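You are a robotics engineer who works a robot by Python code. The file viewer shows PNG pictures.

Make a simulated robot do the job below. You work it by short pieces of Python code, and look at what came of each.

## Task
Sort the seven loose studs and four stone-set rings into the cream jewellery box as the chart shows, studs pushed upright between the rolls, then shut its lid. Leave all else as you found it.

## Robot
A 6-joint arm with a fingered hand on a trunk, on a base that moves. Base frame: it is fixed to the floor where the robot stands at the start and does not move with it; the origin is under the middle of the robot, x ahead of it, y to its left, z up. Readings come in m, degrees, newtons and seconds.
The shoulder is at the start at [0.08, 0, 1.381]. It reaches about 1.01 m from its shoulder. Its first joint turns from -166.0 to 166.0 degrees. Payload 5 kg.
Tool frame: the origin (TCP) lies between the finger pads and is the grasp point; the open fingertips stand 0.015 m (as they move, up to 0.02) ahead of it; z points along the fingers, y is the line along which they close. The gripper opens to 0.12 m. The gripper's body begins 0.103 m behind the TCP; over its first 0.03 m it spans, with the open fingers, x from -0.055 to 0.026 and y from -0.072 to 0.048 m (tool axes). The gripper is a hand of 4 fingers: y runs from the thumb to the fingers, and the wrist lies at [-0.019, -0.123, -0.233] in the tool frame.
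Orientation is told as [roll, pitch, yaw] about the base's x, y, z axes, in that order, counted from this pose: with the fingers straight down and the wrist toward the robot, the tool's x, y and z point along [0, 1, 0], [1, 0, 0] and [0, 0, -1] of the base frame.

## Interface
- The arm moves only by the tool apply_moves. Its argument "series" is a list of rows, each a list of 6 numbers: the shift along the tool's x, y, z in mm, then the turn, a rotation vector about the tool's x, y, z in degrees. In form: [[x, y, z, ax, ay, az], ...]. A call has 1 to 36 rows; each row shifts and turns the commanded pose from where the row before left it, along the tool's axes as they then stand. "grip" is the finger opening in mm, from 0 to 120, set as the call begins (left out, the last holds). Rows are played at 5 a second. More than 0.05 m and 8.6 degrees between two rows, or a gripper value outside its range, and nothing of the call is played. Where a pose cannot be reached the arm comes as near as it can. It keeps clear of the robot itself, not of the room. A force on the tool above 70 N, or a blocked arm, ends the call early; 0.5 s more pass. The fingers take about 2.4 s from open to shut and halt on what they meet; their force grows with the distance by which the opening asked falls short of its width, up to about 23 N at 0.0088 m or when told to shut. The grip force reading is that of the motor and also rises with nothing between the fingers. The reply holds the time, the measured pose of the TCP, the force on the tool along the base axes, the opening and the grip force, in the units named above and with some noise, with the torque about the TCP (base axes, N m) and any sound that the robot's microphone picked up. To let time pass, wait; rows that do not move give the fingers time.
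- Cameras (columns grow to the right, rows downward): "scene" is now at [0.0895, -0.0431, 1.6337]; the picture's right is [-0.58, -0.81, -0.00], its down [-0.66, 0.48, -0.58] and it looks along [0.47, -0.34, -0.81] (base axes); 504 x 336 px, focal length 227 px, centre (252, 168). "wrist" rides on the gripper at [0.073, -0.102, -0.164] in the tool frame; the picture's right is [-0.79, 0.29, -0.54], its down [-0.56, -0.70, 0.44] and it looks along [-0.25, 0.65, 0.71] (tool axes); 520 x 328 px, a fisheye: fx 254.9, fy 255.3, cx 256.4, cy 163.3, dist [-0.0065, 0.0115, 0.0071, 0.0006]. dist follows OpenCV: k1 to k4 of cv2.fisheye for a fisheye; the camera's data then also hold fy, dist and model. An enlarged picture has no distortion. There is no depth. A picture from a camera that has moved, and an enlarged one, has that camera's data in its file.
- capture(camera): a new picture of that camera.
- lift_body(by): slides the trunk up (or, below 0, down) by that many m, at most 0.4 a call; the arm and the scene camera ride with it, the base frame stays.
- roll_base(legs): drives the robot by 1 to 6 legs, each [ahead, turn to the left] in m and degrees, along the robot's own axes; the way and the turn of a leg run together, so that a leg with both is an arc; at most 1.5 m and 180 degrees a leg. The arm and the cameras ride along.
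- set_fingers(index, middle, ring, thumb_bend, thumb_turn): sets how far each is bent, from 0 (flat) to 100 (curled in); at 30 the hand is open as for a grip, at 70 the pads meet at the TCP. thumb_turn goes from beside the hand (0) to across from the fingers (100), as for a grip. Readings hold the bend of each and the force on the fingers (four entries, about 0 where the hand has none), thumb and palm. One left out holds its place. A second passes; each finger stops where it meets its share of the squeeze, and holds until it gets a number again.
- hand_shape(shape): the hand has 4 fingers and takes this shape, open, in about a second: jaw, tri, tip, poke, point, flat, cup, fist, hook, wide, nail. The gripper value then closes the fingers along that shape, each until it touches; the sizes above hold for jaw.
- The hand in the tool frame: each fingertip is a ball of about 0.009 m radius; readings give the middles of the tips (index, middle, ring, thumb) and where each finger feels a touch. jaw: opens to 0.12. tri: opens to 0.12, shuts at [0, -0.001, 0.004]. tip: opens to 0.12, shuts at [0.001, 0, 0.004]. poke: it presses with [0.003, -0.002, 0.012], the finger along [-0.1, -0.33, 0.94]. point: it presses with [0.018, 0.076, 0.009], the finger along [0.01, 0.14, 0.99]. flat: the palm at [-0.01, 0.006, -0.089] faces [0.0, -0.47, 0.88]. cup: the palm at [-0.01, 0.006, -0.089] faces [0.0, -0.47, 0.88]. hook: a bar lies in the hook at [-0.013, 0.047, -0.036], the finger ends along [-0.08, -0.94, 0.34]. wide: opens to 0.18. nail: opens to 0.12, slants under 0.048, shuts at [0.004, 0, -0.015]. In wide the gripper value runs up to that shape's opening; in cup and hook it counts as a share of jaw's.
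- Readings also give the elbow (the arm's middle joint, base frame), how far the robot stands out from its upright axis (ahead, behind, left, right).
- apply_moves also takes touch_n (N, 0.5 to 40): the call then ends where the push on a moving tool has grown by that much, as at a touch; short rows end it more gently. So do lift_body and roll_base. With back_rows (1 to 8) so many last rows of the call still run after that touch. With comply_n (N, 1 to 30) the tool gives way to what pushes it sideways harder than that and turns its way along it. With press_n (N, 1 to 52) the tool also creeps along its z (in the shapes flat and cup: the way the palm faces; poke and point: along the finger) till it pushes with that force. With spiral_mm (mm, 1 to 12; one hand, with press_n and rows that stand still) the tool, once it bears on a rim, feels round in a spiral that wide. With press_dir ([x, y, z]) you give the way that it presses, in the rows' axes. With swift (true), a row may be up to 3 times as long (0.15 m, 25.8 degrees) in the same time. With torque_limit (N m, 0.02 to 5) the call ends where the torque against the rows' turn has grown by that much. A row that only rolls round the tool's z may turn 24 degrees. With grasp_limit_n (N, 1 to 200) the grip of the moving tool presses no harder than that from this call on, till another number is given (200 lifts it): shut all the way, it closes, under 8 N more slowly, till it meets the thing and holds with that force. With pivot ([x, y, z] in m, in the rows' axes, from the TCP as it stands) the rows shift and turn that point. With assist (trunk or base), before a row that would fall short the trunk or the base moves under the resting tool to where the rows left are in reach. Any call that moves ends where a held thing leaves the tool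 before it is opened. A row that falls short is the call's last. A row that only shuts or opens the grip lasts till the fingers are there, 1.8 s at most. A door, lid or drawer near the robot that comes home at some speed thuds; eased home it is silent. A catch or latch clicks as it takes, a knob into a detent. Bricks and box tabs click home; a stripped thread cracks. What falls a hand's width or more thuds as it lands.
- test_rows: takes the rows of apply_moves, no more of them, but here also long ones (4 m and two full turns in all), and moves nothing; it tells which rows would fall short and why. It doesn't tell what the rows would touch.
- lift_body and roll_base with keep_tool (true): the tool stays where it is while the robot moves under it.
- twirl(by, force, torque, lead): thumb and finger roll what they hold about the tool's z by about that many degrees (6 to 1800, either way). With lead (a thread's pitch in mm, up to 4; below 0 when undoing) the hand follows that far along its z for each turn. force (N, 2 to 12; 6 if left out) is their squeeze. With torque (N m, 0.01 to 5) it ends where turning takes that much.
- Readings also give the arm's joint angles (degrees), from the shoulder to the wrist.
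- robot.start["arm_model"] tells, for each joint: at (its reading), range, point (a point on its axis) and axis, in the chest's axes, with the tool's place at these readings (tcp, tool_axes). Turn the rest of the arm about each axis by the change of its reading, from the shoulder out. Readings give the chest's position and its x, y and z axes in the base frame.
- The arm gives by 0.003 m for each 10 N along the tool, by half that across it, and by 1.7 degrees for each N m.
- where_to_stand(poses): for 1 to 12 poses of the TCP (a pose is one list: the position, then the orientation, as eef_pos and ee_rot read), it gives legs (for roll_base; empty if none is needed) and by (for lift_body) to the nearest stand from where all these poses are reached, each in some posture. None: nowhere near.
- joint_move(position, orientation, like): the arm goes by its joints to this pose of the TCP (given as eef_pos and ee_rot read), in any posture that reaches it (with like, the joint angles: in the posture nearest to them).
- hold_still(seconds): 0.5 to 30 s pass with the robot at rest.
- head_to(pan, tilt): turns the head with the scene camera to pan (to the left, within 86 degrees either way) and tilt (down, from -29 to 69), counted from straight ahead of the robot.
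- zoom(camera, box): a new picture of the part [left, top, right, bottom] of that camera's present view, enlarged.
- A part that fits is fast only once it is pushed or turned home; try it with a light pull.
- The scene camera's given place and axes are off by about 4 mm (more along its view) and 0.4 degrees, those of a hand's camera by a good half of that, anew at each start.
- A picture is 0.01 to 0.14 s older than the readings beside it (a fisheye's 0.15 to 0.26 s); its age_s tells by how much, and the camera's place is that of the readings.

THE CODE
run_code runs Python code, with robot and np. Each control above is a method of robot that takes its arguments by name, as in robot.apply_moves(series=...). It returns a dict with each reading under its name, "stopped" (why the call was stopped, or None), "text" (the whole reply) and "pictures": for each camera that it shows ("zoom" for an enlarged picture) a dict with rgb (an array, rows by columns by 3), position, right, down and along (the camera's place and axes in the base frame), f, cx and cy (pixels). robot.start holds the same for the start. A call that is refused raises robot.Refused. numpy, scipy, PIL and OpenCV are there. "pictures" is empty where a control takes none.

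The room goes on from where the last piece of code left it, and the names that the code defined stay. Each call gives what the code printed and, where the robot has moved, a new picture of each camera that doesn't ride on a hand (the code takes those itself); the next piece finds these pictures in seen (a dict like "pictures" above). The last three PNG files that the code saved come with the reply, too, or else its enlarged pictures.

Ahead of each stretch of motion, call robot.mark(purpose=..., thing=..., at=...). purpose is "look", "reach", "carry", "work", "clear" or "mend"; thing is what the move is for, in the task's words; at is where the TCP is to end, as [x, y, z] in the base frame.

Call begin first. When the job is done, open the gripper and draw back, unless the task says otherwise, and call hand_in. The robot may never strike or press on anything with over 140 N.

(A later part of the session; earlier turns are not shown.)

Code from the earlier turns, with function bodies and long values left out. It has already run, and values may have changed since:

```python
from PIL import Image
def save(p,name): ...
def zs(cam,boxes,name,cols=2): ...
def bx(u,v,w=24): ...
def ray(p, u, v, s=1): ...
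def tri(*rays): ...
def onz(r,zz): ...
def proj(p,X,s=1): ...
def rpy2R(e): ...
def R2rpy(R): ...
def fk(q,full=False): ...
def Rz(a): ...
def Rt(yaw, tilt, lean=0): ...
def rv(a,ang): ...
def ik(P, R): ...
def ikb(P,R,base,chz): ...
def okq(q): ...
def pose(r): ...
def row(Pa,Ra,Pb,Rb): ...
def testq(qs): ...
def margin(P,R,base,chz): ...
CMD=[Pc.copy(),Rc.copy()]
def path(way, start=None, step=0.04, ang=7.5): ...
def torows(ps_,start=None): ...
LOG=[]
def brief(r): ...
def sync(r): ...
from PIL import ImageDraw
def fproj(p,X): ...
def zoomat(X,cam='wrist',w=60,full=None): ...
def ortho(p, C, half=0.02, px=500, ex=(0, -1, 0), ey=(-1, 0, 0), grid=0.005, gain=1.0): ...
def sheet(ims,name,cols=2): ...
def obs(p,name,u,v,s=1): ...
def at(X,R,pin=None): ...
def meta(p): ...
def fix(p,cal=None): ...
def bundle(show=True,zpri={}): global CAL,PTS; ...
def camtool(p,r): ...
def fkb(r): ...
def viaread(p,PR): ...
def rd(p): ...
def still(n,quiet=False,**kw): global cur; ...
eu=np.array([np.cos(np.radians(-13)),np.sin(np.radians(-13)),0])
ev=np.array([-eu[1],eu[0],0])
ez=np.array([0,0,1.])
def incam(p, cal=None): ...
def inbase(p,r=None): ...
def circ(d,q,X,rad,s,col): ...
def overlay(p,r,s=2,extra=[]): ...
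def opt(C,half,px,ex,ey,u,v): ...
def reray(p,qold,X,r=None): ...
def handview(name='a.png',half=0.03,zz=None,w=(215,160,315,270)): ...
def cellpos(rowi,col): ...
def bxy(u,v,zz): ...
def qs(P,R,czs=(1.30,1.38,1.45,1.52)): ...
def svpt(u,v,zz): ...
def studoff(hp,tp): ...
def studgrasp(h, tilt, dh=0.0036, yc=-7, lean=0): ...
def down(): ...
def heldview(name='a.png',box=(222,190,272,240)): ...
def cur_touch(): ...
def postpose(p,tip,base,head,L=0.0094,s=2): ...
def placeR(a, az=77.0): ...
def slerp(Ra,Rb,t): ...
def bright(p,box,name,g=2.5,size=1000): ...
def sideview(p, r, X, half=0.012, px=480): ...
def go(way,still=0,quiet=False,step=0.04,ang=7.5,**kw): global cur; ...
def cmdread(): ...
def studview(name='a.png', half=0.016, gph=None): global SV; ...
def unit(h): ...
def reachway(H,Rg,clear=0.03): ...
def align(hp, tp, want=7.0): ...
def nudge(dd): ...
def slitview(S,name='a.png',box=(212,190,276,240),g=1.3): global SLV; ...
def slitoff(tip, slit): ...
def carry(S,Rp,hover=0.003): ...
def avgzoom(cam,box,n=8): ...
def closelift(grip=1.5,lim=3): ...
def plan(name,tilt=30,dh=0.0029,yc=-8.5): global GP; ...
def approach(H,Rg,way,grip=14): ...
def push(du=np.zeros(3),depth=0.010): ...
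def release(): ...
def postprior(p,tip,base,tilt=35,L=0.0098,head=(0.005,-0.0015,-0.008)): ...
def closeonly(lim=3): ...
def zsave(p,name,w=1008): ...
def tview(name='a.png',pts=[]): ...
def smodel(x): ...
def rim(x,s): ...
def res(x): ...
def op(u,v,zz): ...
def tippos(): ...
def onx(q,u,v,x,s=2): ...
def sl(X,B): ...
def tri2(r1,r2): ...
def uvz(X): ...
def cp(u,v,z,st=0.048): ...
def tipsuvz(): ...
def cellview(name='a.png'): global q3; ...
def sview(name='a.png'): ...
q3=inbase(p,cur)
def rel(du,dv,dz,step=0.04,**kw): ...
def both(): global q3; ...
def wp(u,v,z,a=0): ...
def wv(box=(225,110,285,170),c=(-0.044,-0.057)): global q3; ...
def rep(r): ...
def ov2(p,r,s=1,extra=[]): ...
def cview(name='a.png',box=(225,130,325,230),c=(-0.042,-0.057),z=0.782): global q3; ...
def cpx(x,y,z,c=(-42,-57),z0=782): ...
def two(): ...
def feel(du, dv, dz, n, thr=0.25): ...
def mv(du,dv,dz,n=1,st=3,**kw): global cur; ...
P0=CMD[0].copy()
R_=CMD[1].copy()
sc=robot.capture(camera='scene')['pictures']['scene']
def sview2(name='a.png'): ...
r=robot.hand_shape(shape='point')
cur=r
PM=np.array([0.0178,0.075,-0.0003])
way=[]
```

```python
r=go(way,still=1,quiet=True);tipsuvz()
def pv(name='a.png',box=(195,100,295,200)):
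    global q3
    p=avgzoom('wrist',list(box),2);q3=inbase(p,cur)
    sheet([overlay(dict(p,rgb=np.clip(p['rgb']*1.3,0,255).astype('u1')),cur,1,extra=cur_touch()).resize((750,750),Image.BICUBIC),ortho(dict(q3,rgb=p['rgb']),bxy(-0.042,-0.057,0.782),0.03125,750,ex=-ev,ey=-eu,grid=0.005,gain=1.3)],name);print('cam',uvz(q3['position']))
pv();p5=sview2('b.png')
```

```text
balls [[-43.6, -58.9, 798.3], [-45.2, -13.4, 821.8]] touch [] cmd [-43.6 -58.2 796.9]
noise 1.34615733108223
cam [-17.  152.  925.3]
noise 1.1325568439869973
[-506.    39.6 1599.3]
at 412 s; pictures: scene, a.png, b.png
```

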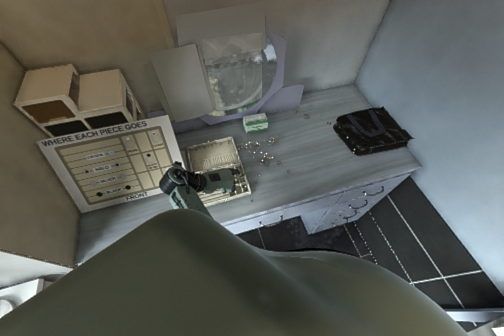

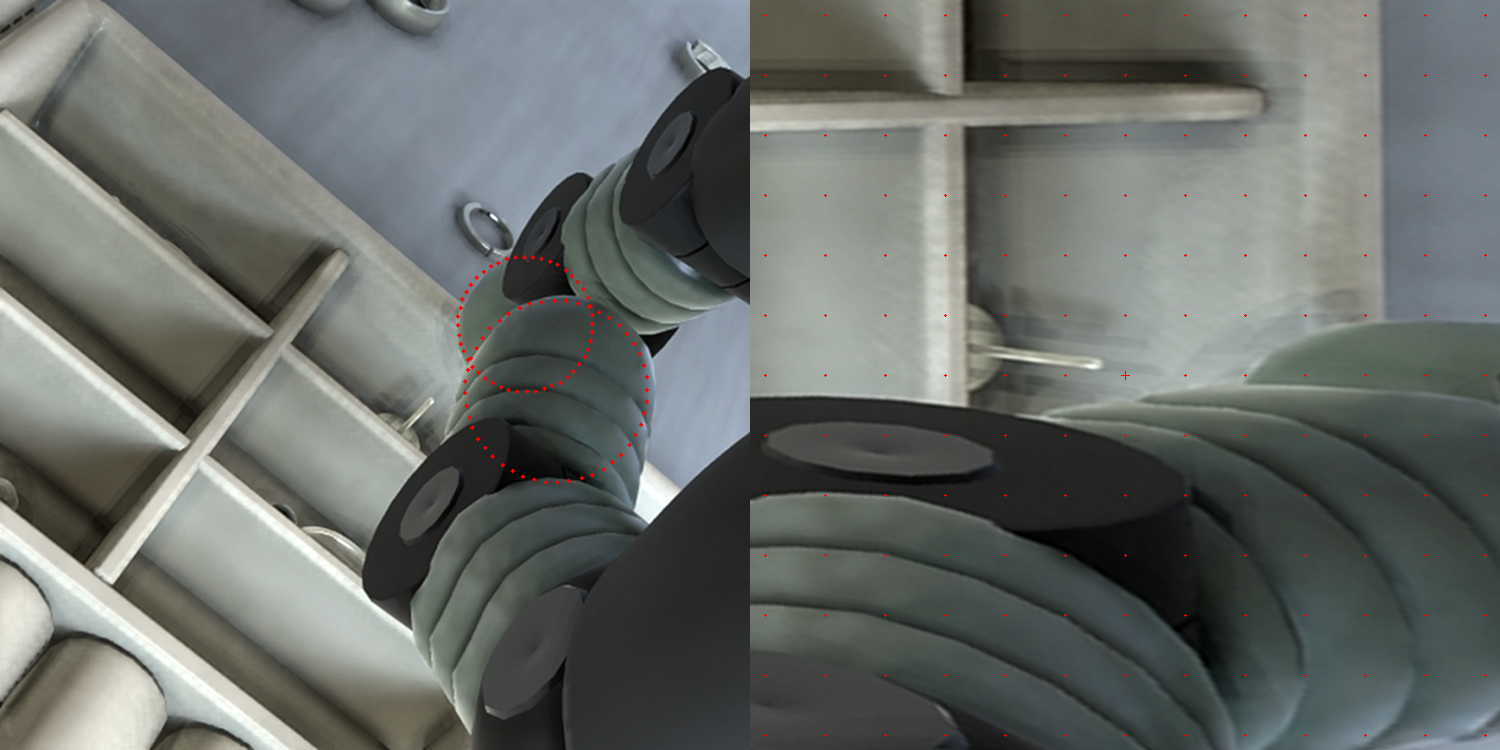

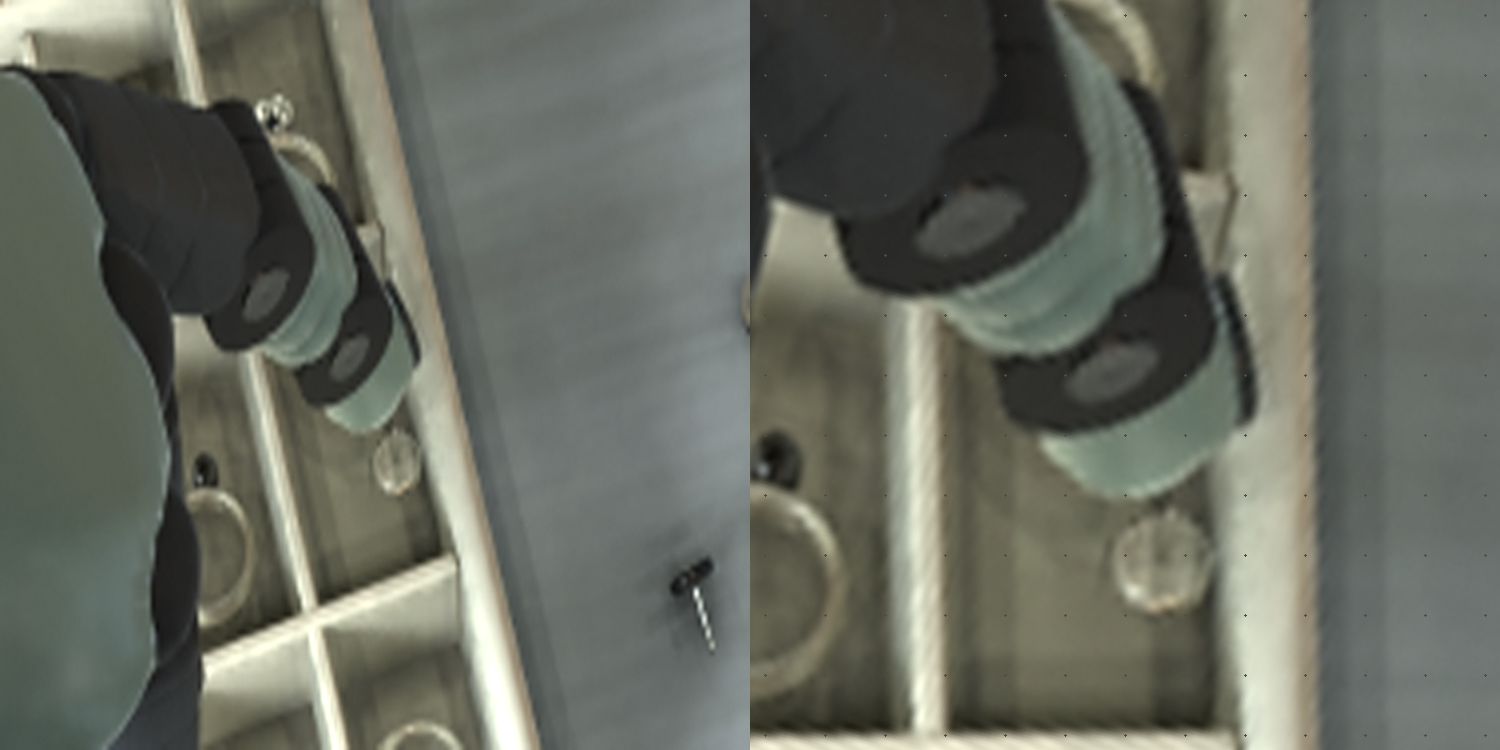

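```python
P0=CMD[0].copy();R_=CMD[1].copy()
r=go([(P0+(0.4*eu+1.4*ev-4*ez)*1e-3,R_,0.004),(P0+(0.4*eu+1.4*ev-13*ez)*1e-3,R_,0.003),(P0+(0.4*eu+1.4*ev-19.5*ez)*1e-3,R_,0.001)],still=1,quiet=True,touch_n=2.2);two()
p5=sview2('b.png')
```

```text
415.4 I [-43.5, -56.3, 777.6] M [-86.6, 34.2, 828.9] d 112.7 bend [28.0, 100.0] ff [2.6, 0.0, 0.1, 0.0, 0.1, 0.0] F [0.3, 0.3, 1.0] stop None
   touch 0 [-43.3, -64.4, 775.2] rel [-1.0, 7.4, 3.9]
noise 1.1311892428896857
[-505.5   40.1 1599.3]
at 415 s; pictures: scene, b.png
```

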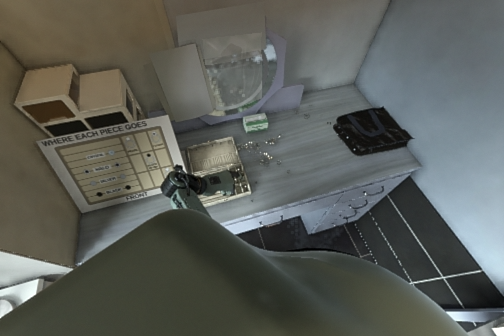

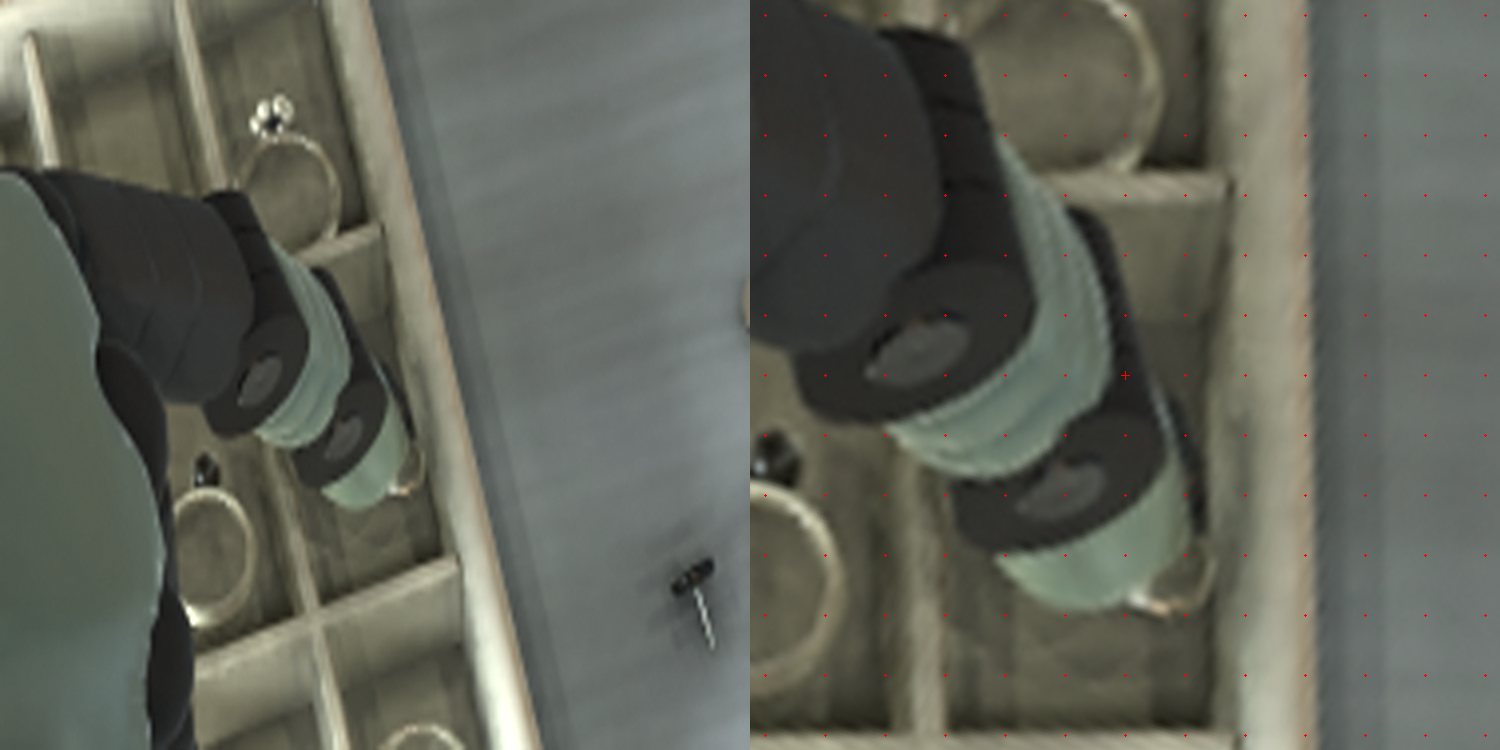

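```python
PT=PM+np.array([-0.001,0.0074,0.0039]);X0=CMD[0]+CMD[1]@PT;print(uvz(X0))
way=[at(X0+(du*eu+dv*ev+dz*ez)*1e-3,Rt(y,0,-11),PT) for y,du,dv,dz in ((-85,-0.4,1.8,0.2),(-65,-0.8,4.0,0.3),(-45,-0.8,5.8,0.3),(-25,-0.4,7.3,0.3),(-12,0,8.3,0.3))]
for w in way: print(uvz(w[0]+w[1]@PM),qs(*w,[1.35]))
r=go(way,still=1,quiet=True,ang=5);two()
p5=sview2('b.png')
```

```text
[-43.3 -64.2 775.3]
[-45.2 -54.5 777.9] [[-87, 6, 94, -49, -98, 84]]
[-48.2 -53.3 778. ] [[-83, -5, 106, -44, -82, 67]]
[-50.3 -53.4 778. ] [[-72, -14, 114, -31, -63, 42]]
[-51.3 -54.3 778. ] [[-55, -16, 116, 0, -52, 0]]
[-51.3 -55.1 778. ] [[-44, -13, 114, 21, -57, -28]]
419.4 I [-50.5, -54.3, 779.0] M [-144.4, -85.7, 830.5] d 111.6 bend [28.0, 100.0] ff [0.0, 0.0, 0.0, 0.0, 0.0, 0.1] F [0.0, -0.2, 1.5] stop None
noise 1.1313455500240985
[-505.6   40.2 1599.3]
at 419 s; pictures: scene, b.png
```

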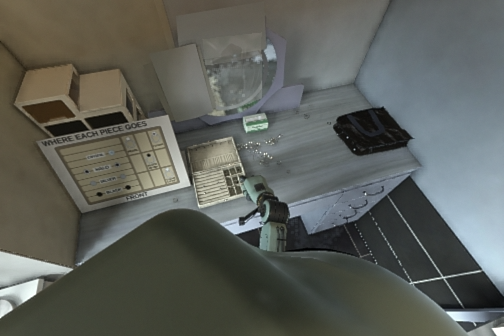

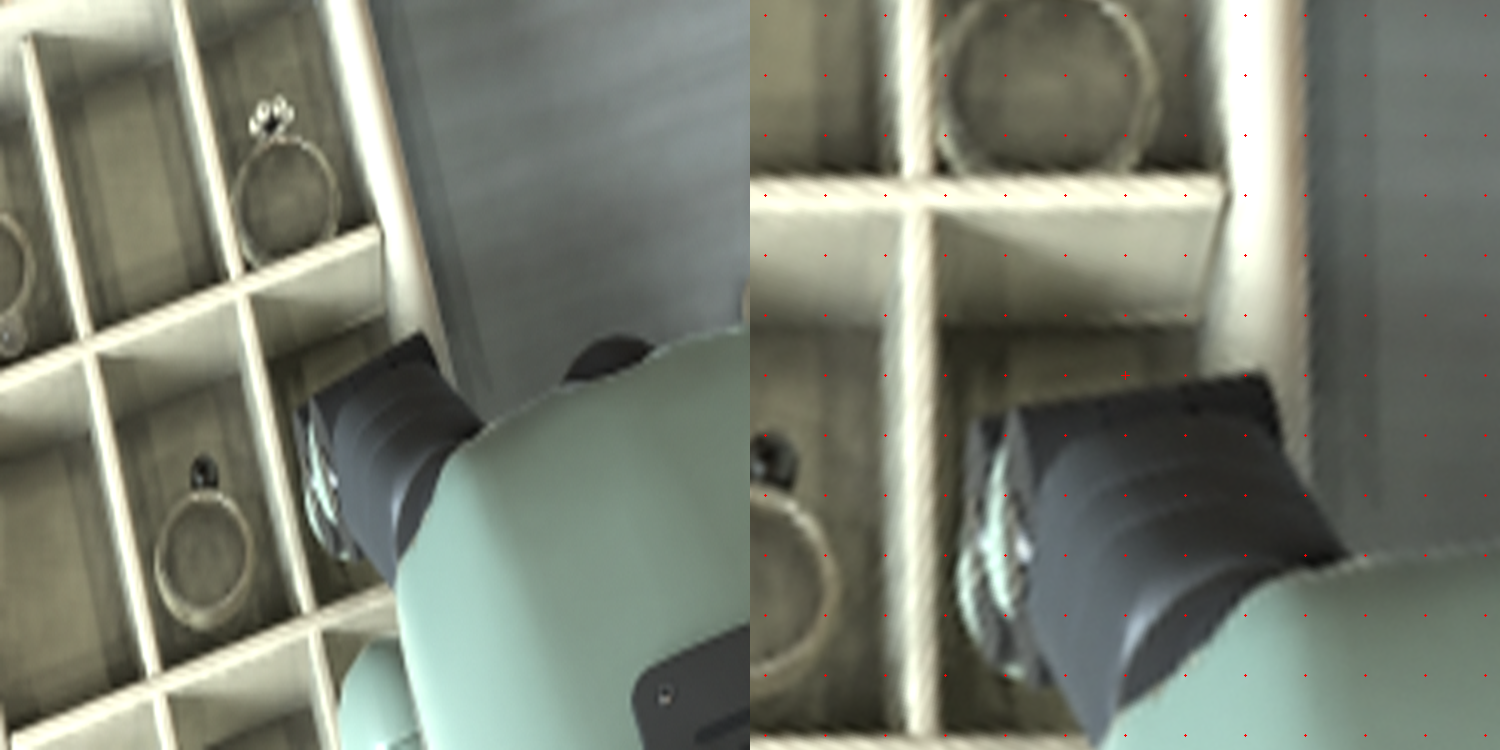

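```python
P0=CMD[0].copy();R_=CMD[1].copy()
r=go([(P0+(0.5*eu+4*ez)*1e-3,R_,0.004),(P0+(0.5*eu+40*ez)*1e-3,R_,0.015)],still=1,quiet=True);two()
pv(box=(195,110,295,210));p5=sview2('b.png')
```

```text
420.8 I [-51.1, -55.8, 817.5] M [-145.0, -87.0, 869.0] d 111.6 bend [28.0, 100.0] ff [0.0, 0.0, 0.0, 0.0, 0.0, 0.0] F [-0.3, 0.4, -0.3] stop None
noise 1.2024460436374091
cam [-257.    -2.9  944.3]
noise 1.129694787441758
[-505.5   39.9 1599.2]
at 421 s; pictures: scene, a.png, b.png
```

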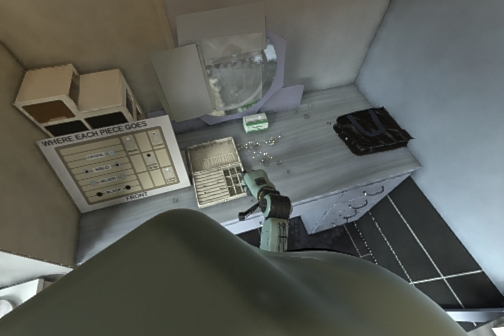

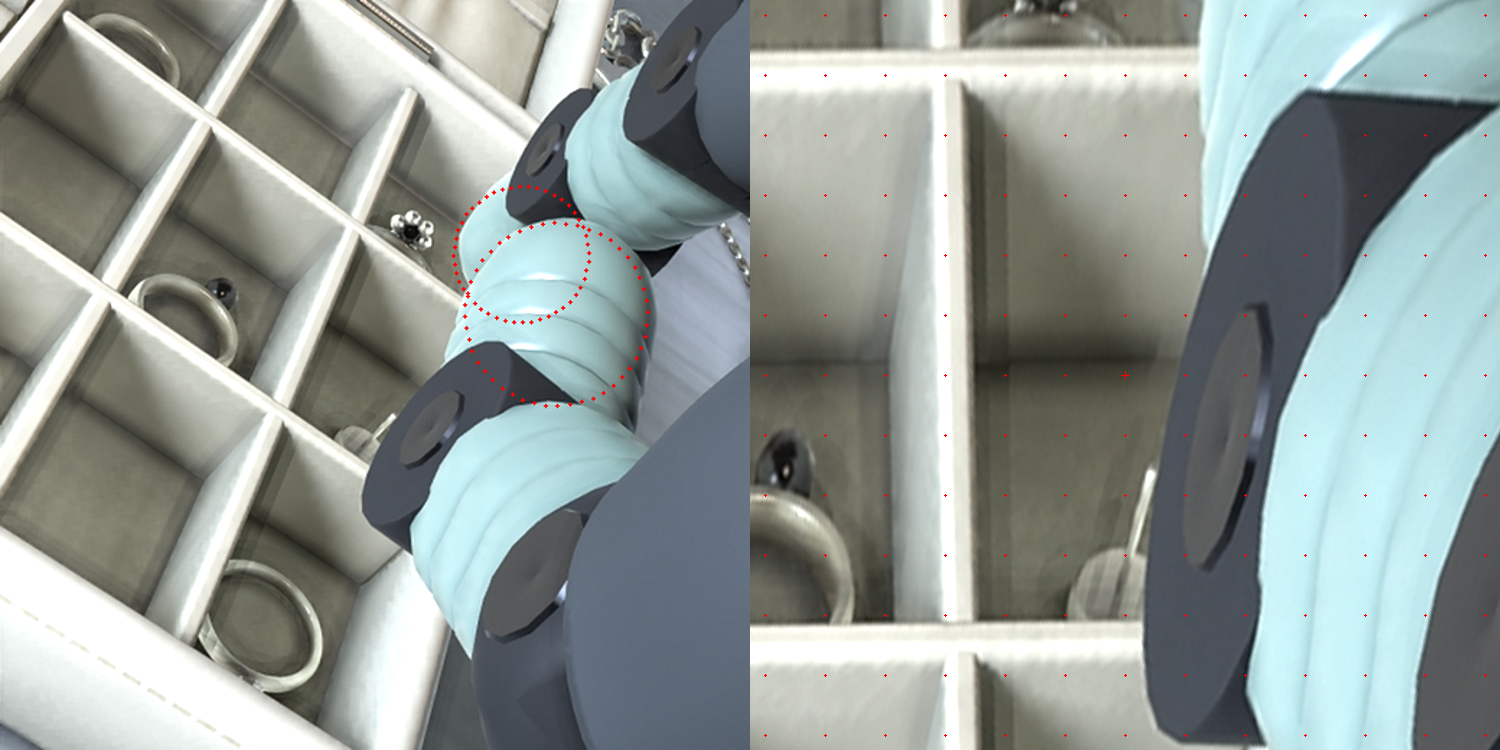

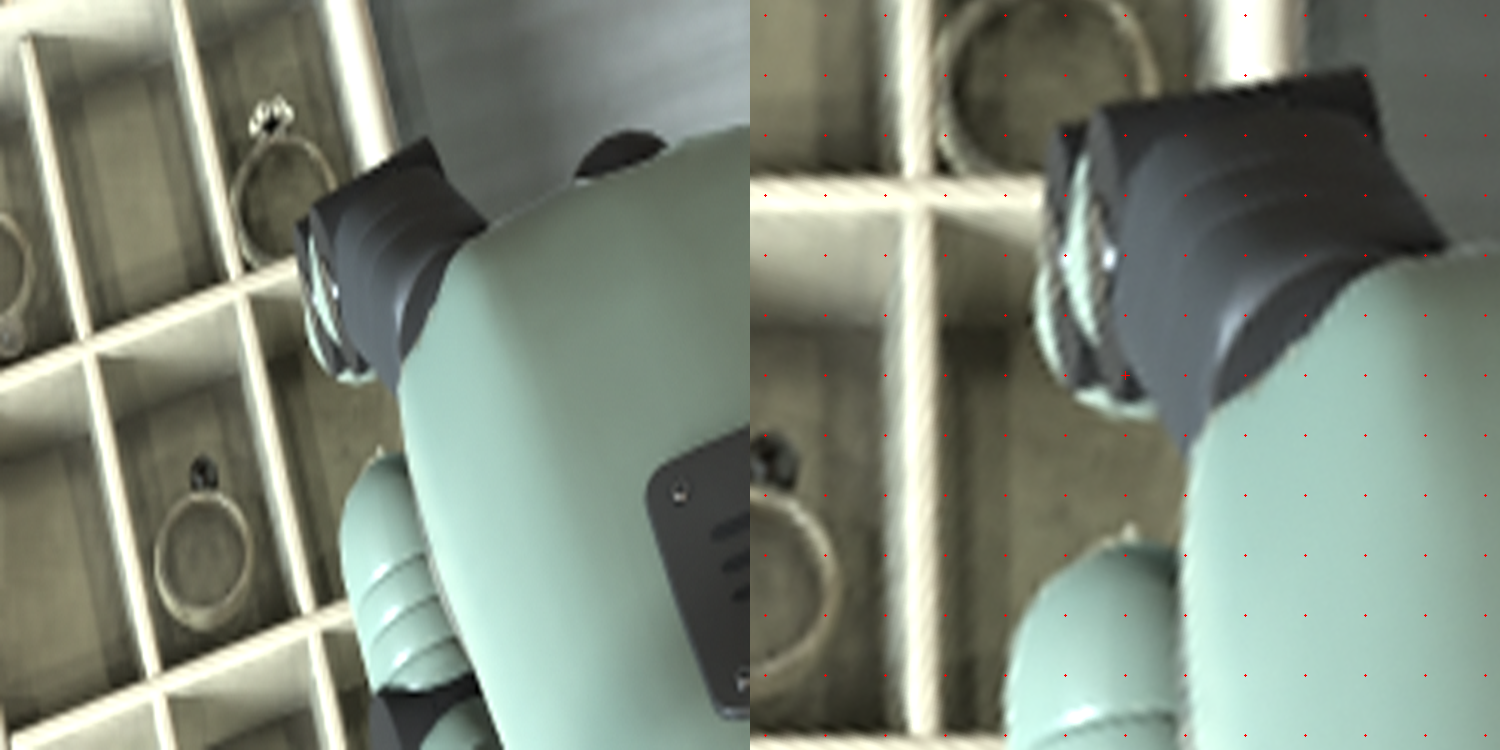

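```python
P0=CMD[0].copy();R_=CMD[1].copy();o=(1.8*eu-2.8*ev)*1e-3
r=go([(P0+o-0.018*ez,R_,0.01),(P0+o-0.034*ez,R_,0.004),(P0+o-0.0395*ez,R_,0.0012)],still=1,quiet=True,touch_n=2.5);two()
```

```text
423.6 I [-48.8, -59.0, 779.3] M [-142.7, -90.1, 831.0] d 111.6 bend [28.0, 100.0] ff [0.1, 0.0, 0.0, 0.0, 0.1, 0.1] F [-0.8, 0.8, -0.7] stop None
at 424 s; pictures: scene
```

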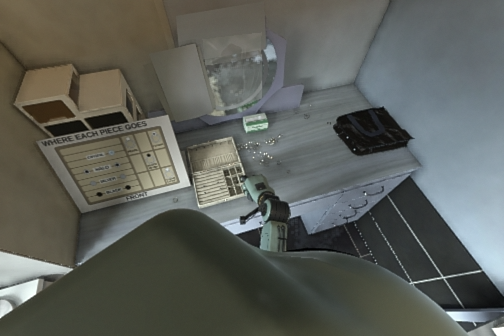

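```python
feel(0,0,-0.8,4,thr=0.5)
```

```text
424.1 I [-50.0, -59.7, 778.1] M [-143.9, -91.0, 829.6] d 111.6 bend [28.0, 100.0] ff [0.0, 0.0, 0.0, 0.0, 0.1, 0.1] F [-0.7, -0.3, -0.5] stop None
424.4 I [-50.0, -59.7, 778.1] M [-143.9, -91.0, 829.6] d 111.6 bend [28.0, 100.0] ff [0.1, 0.1, 0.0, 0.0, 0.1, 0.0] F [0.3, 0.5, 0.0] stop None
425.0 I [-48.0, -58.7, 777.2] M [-141.8, -90.0, 828.7] d 111.6 bend [28.0, 100.0] ff [0.0, 0.0, 0.0, 0.0, 1.2, 0.0] F [-0.7, 0.3, 1.3] stop None
   touch 3 [-116.2, -57.7, 785.0] rel [-2.1, -28.4, 10.9]
at 425 s; pictures: scene
```

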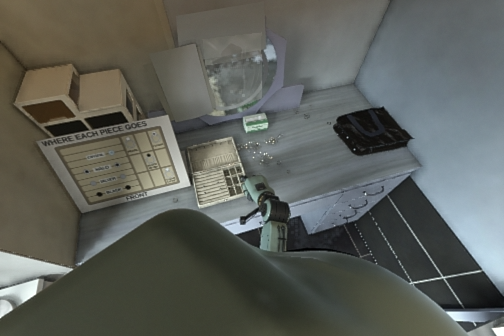

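```python
P0=CMD[0].copy();R_=CMD[1].copy()
Rc=Rt(-50,0,-9);w1=cp(-46,-58,802);Rc=Rt(-95,0,-9)
r=go([(P0+0.018*ez,R_,0.012),w1,cp(-44.5,-57,796)],still=1,quiet=True);two()
pv();p5=sview2('b.png')
```

```text
428.5 I [-44.1, -56.2, 794.9] M [-86.1, 30.9, 850.6] d 111.6 bend [28.0, 100.0] ff [0.0, 0.1, 0.0, 0.1, 0.0, 0.0] F [0.1, -0.5, -1.2] stop None
noise 1.0862841700528911
cam [-15.5 148.9 930.5]
noise 1.1301021688062027
[-506.    39.8 1599.3]
at 428 s; pictures: scene, a.png, b.png
```

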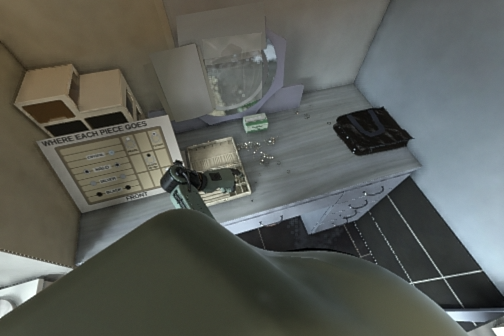

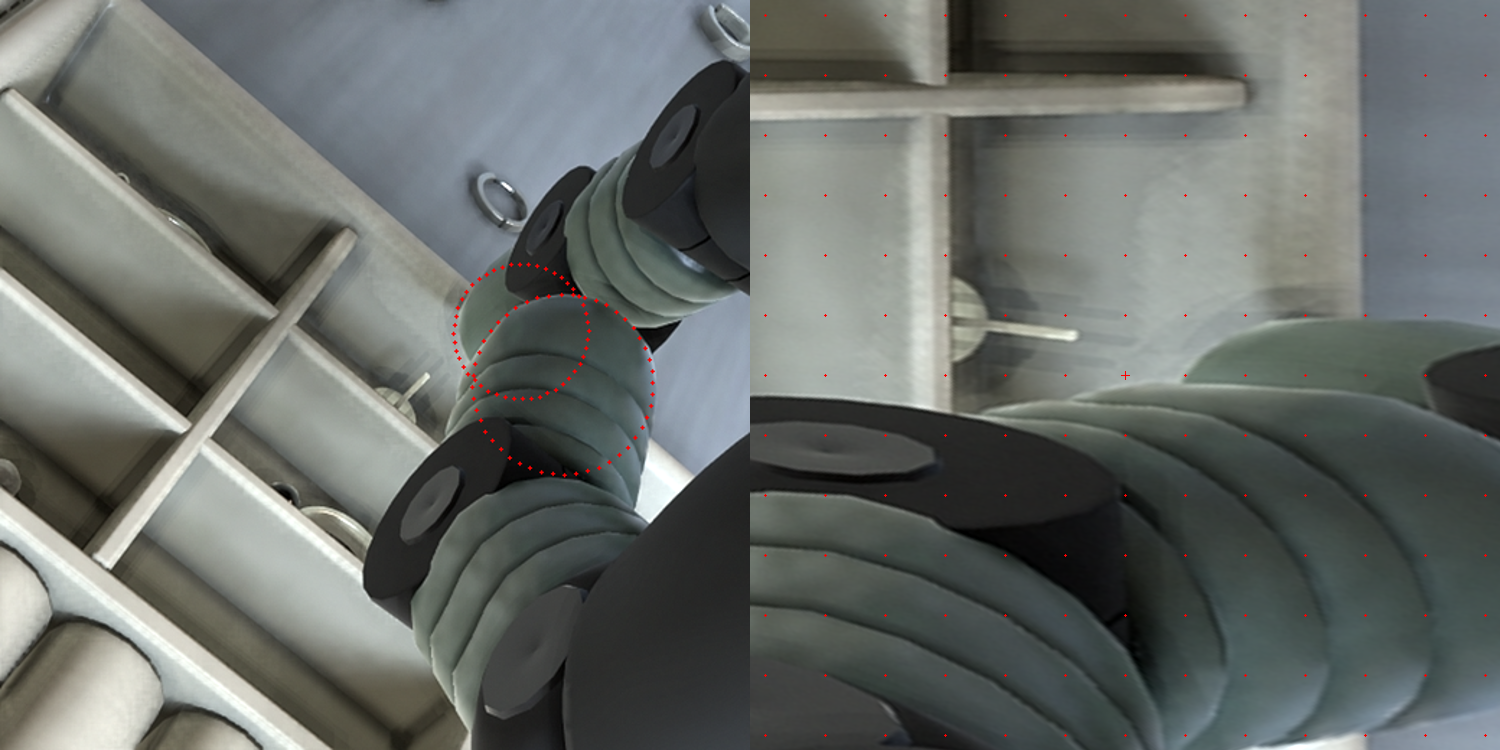

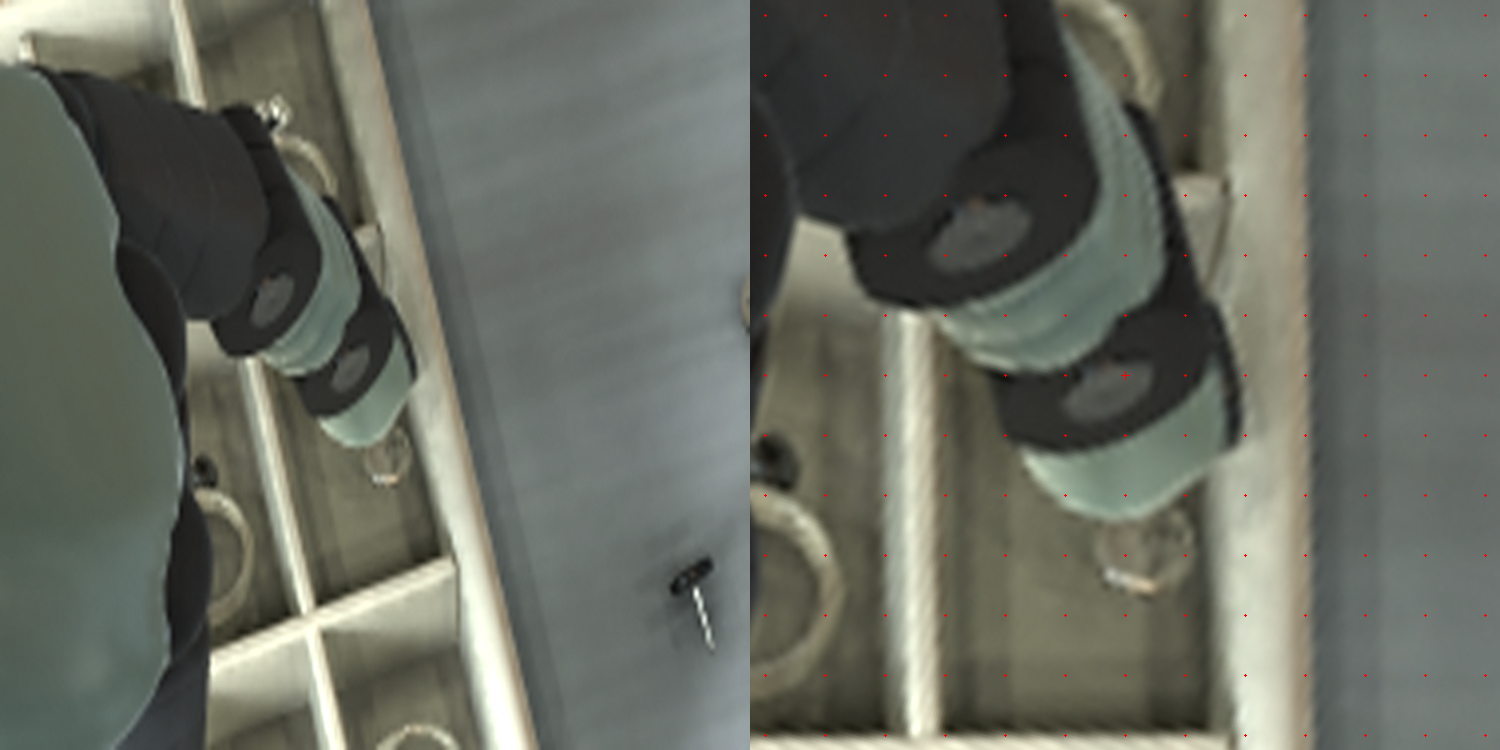

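```python
B0=CMD[0]+CMD[1]@PM;print(uvz(B0));z0=uvz(B0)[2]
def bp(du,dv,z,y,st=0.04,l=-9): return at(B0+(du*eu+dv*ev+(z-z0)*ez)*1e-3,Rt(y,0,l),PM)+(st,)
r=go([bp(0.6,0.7,790,-95,0.005),bp(0.6,0.7,782,-95,0.003),bp(0.6,0.7,776.3,-95,0.0012)],still=1,quiet=True,touch_n=3);two()
p5=sview2('b.png')
```

```text
[-44.3 -56.8 795.9]
431.0 I [-44.8, -55.1, 774.3] M [-86.8, 31.9, 830.0] d 111.6 bend [28.0, 100.0] ff [0.1, 0.0, 0.0, 0.0, 0.1, 0.1] F [0.1, -0.1, 0.0] stop None
noise 1.1336166040454974
[-505.3   40.  1599.2]
at 431 s; pictures: scene, b.png
```

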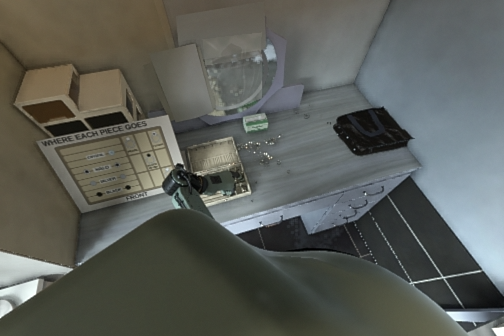

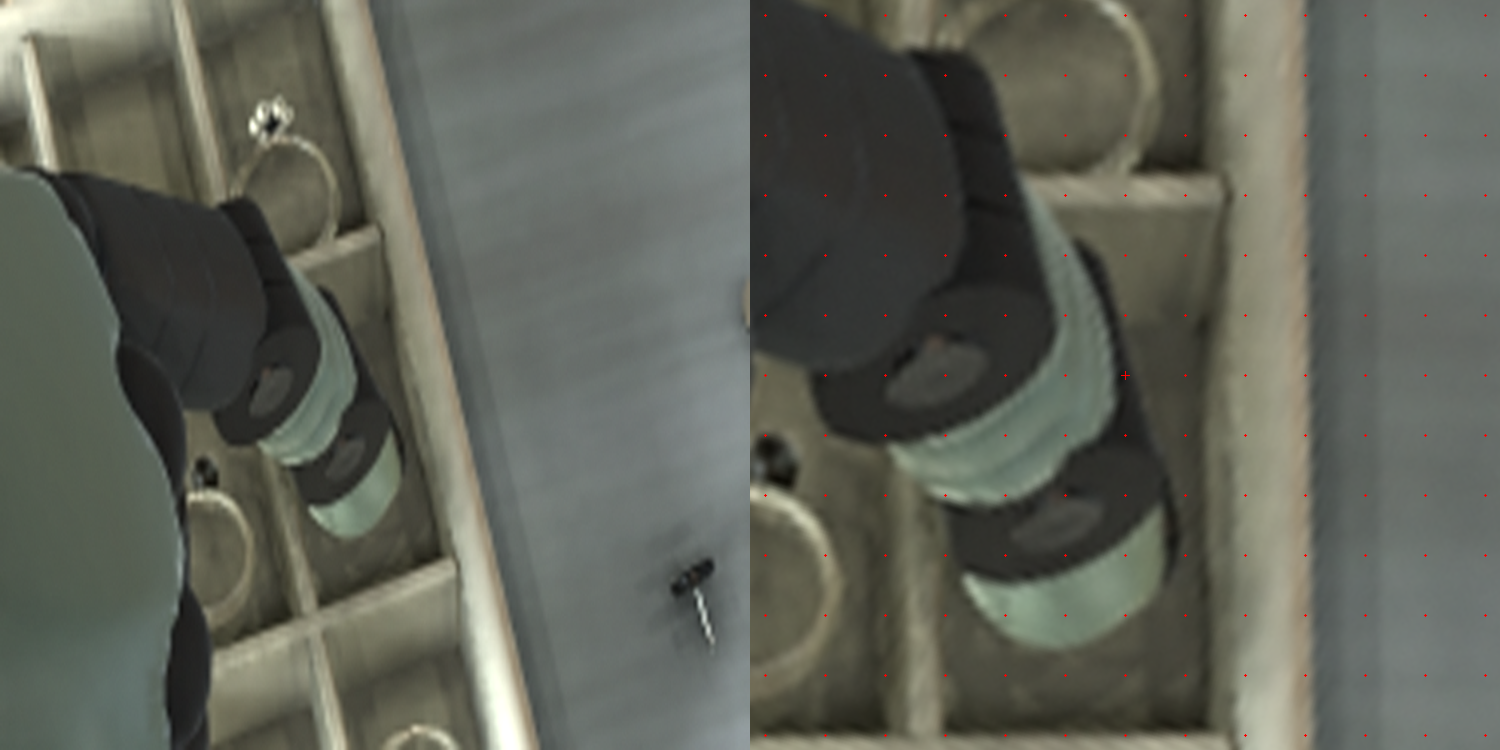

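```python
p=avgzoom('wrist',[232,128,272,168],4);q3=inbase(p,cmdread())
sheet([overlay(dict(p,rgb=np.clip(p['rgb']*1.3,0,255).astype('u1')),cur,1).resize((750,750),Image.BICUBIC),ortho(dict(q3,rgb=p['rgb']),bxy(-0.042,-0.057,0.782),0.03125,750,ex=-ev,ey=-eu,grid=0.005,gain=1.3)],'a.png');print(uvz(q3['position']),uvz(CMD[0]+CMD[1]@PM))
```

```text
noise 3.734333164729402
[-16.3 150.1 910. ] [-44.2 -55.9 775.8]
at 431 s; pictures: a.png
```

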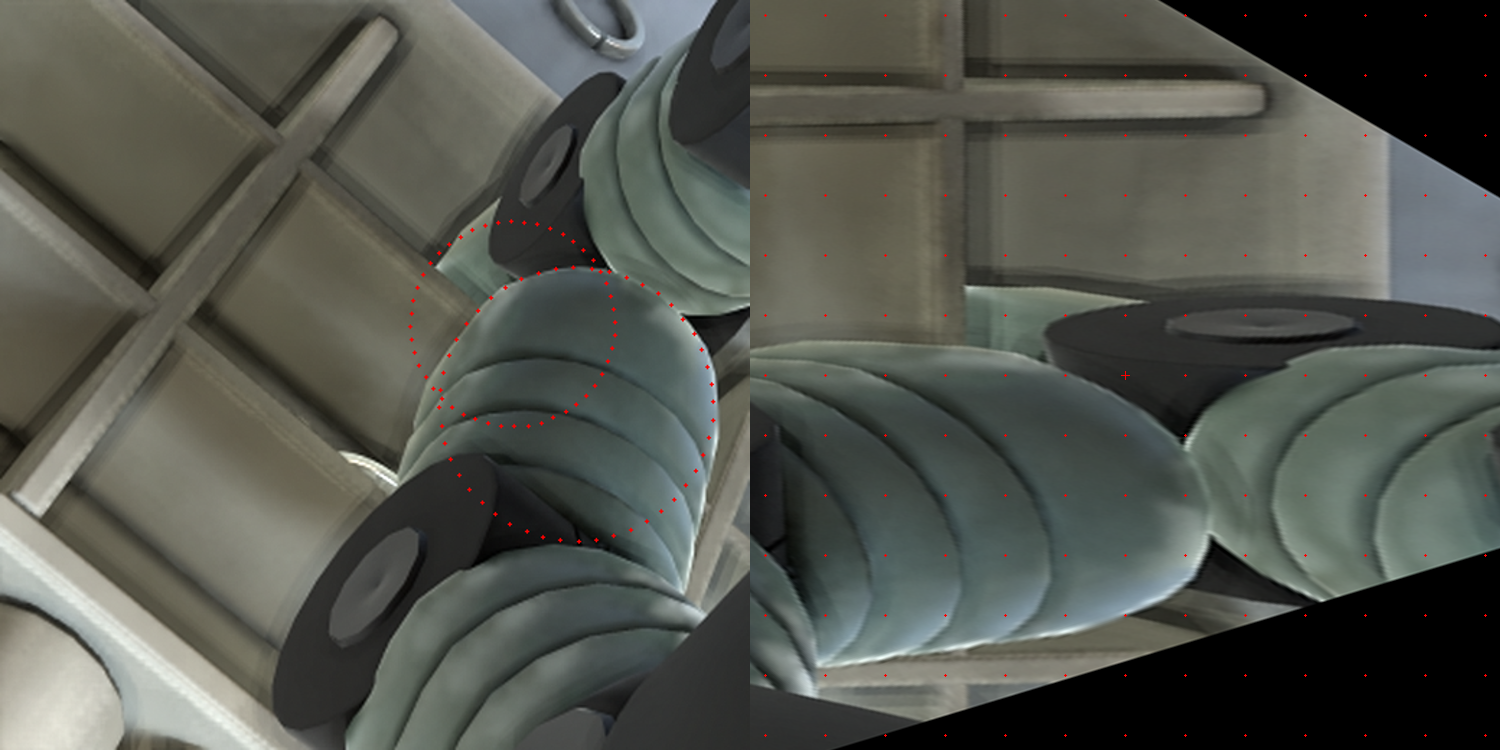

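```python
B0=CMD[0]+CMD[1]@PM;z0=uvz(B0)[2]
way=[bp(-1.3,0.2,776.2,-83),bp(-3.5,0.5,776.2,-68),bp(-5.4,0.7,776.2,-58),bp(-7.3,0.7,776.2,-45)]
r=go(way,still=1,quiet=True,ang=5,touch_n=5);two()
if not r['stopped']:
    P0=CMD[0].copy();R_=CMD[1].copy()
    r=go([(P0+(0.2*eu-0.5*ev+4*ez)*1e-3,R_,0.003),(P0+(0.2*eu-0.5*ev+40*ez)*1e-3,R_,0.013)],still=1,quiet=True);two()
pv(box=(195,110,295,210));p5=sview2('b.png')
```

```text
434.4 I [-51.2, -54.0, 776.2] M [-145.3, -30.8, 831.4] d 111.6 bend [28.0, 100.0] ff [0.0, 0.1, 0.0, 0.0, 0.0, 0.0] F [-0.3, 0.2, 0.1] stop None
435.8 I [-52.6, -56.8, 815.7] M [-146.6, -33.3, 871.0] d 111.6 bend [28.0, 100.0] ff [0.0, 0.0, 0.1, 0.0, 0.0, 0.0] F [0.5, -0.5, -0.1] stop None
noise 1.590615499578982
cam [-192.8   96.8  950. ]
noise 1.1291480021739781
[-505.4   40.  1599.2]
at 436 s; pictures: scene, a.png, b.png
```

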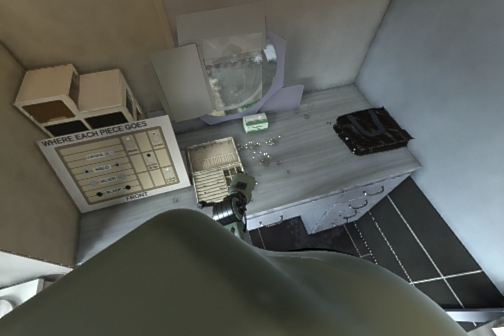

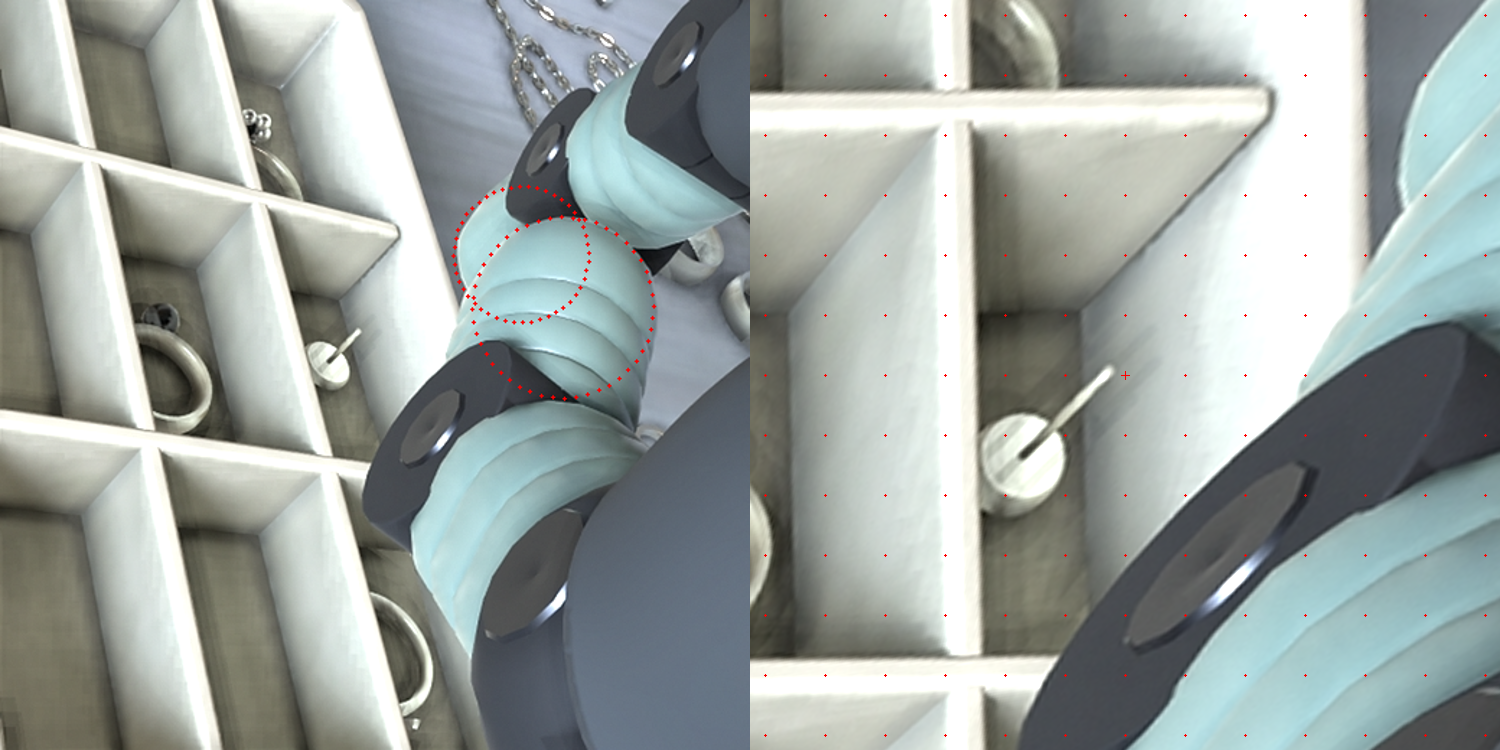

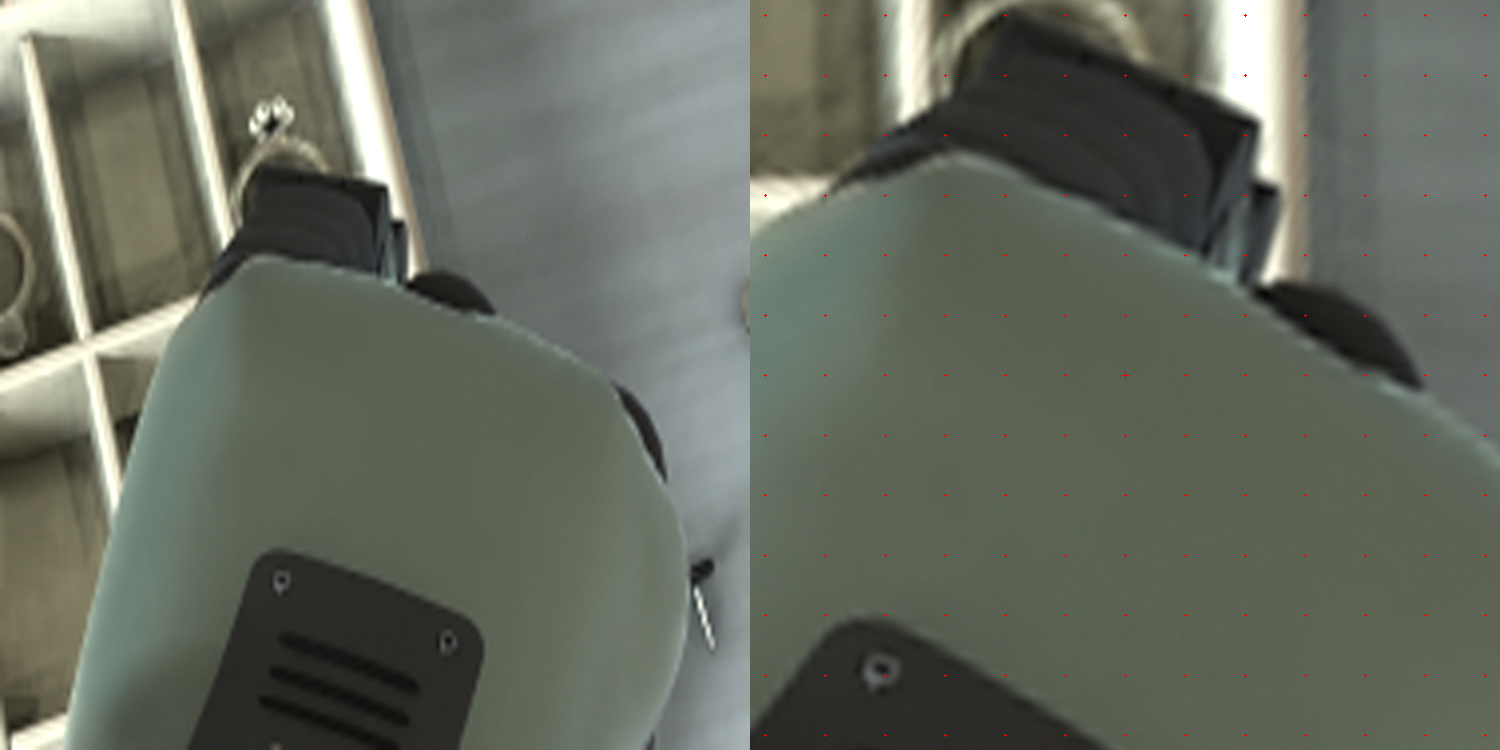

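```python
print(cur['fingertips'][0])
F=np.array([r['fingertips'][0] for r in LOG if r['shape']=='point' and max(r['finger forces'])<0.3]);print(np.unique(F,axis=0))
p=avgzoom('wrist',[248,130,278,160],3);im=Image.fromarray(np.clip(p['rgb']*1.2,0,255).astype('u1'));print(im.size);s=2;im=im.resize((im.width*s,im.height*s),Image.BICUBIC);d=ImageDraw.Draw(im);q=incam(p)
circ(d,q,[0.0179,0.0747,0.0001],0.009,s,(255,0,0));circ(d,q,[0.0160,0.0755,-0.0008],0.009,s,(0,0,255));im.save('a.png')
```

```text
[0.0179, 0.0745, 0.0004]
[[ 0.0164  0.0752  0.0001]
 [ 0.0166  0.0756 -0.0008]
 [ 0.0166  0.0759 -0.0012]
 [ 0.0167  0.0747 -0.0003]
 [ 0.0168  0.0739 -0.0004]
 [ 0.0168  0.0747  0.0007]
 [ 0.0169  0.0751 -0.0002]
 [ 0.0173  0.0738  0.0004]
 [ 0.0175  0.0738  0.0008]
 [ 0.0179  0.0745  0.0004]
 [ 0.018   0.0754 -0.0003]
 [ 0.0186  0.0753  0.0006]
 [ 0.0189  0.0819 -0.0039]]
noise 3.120496230223452
(520, 520)
at 436 s; pictures: a.png
```

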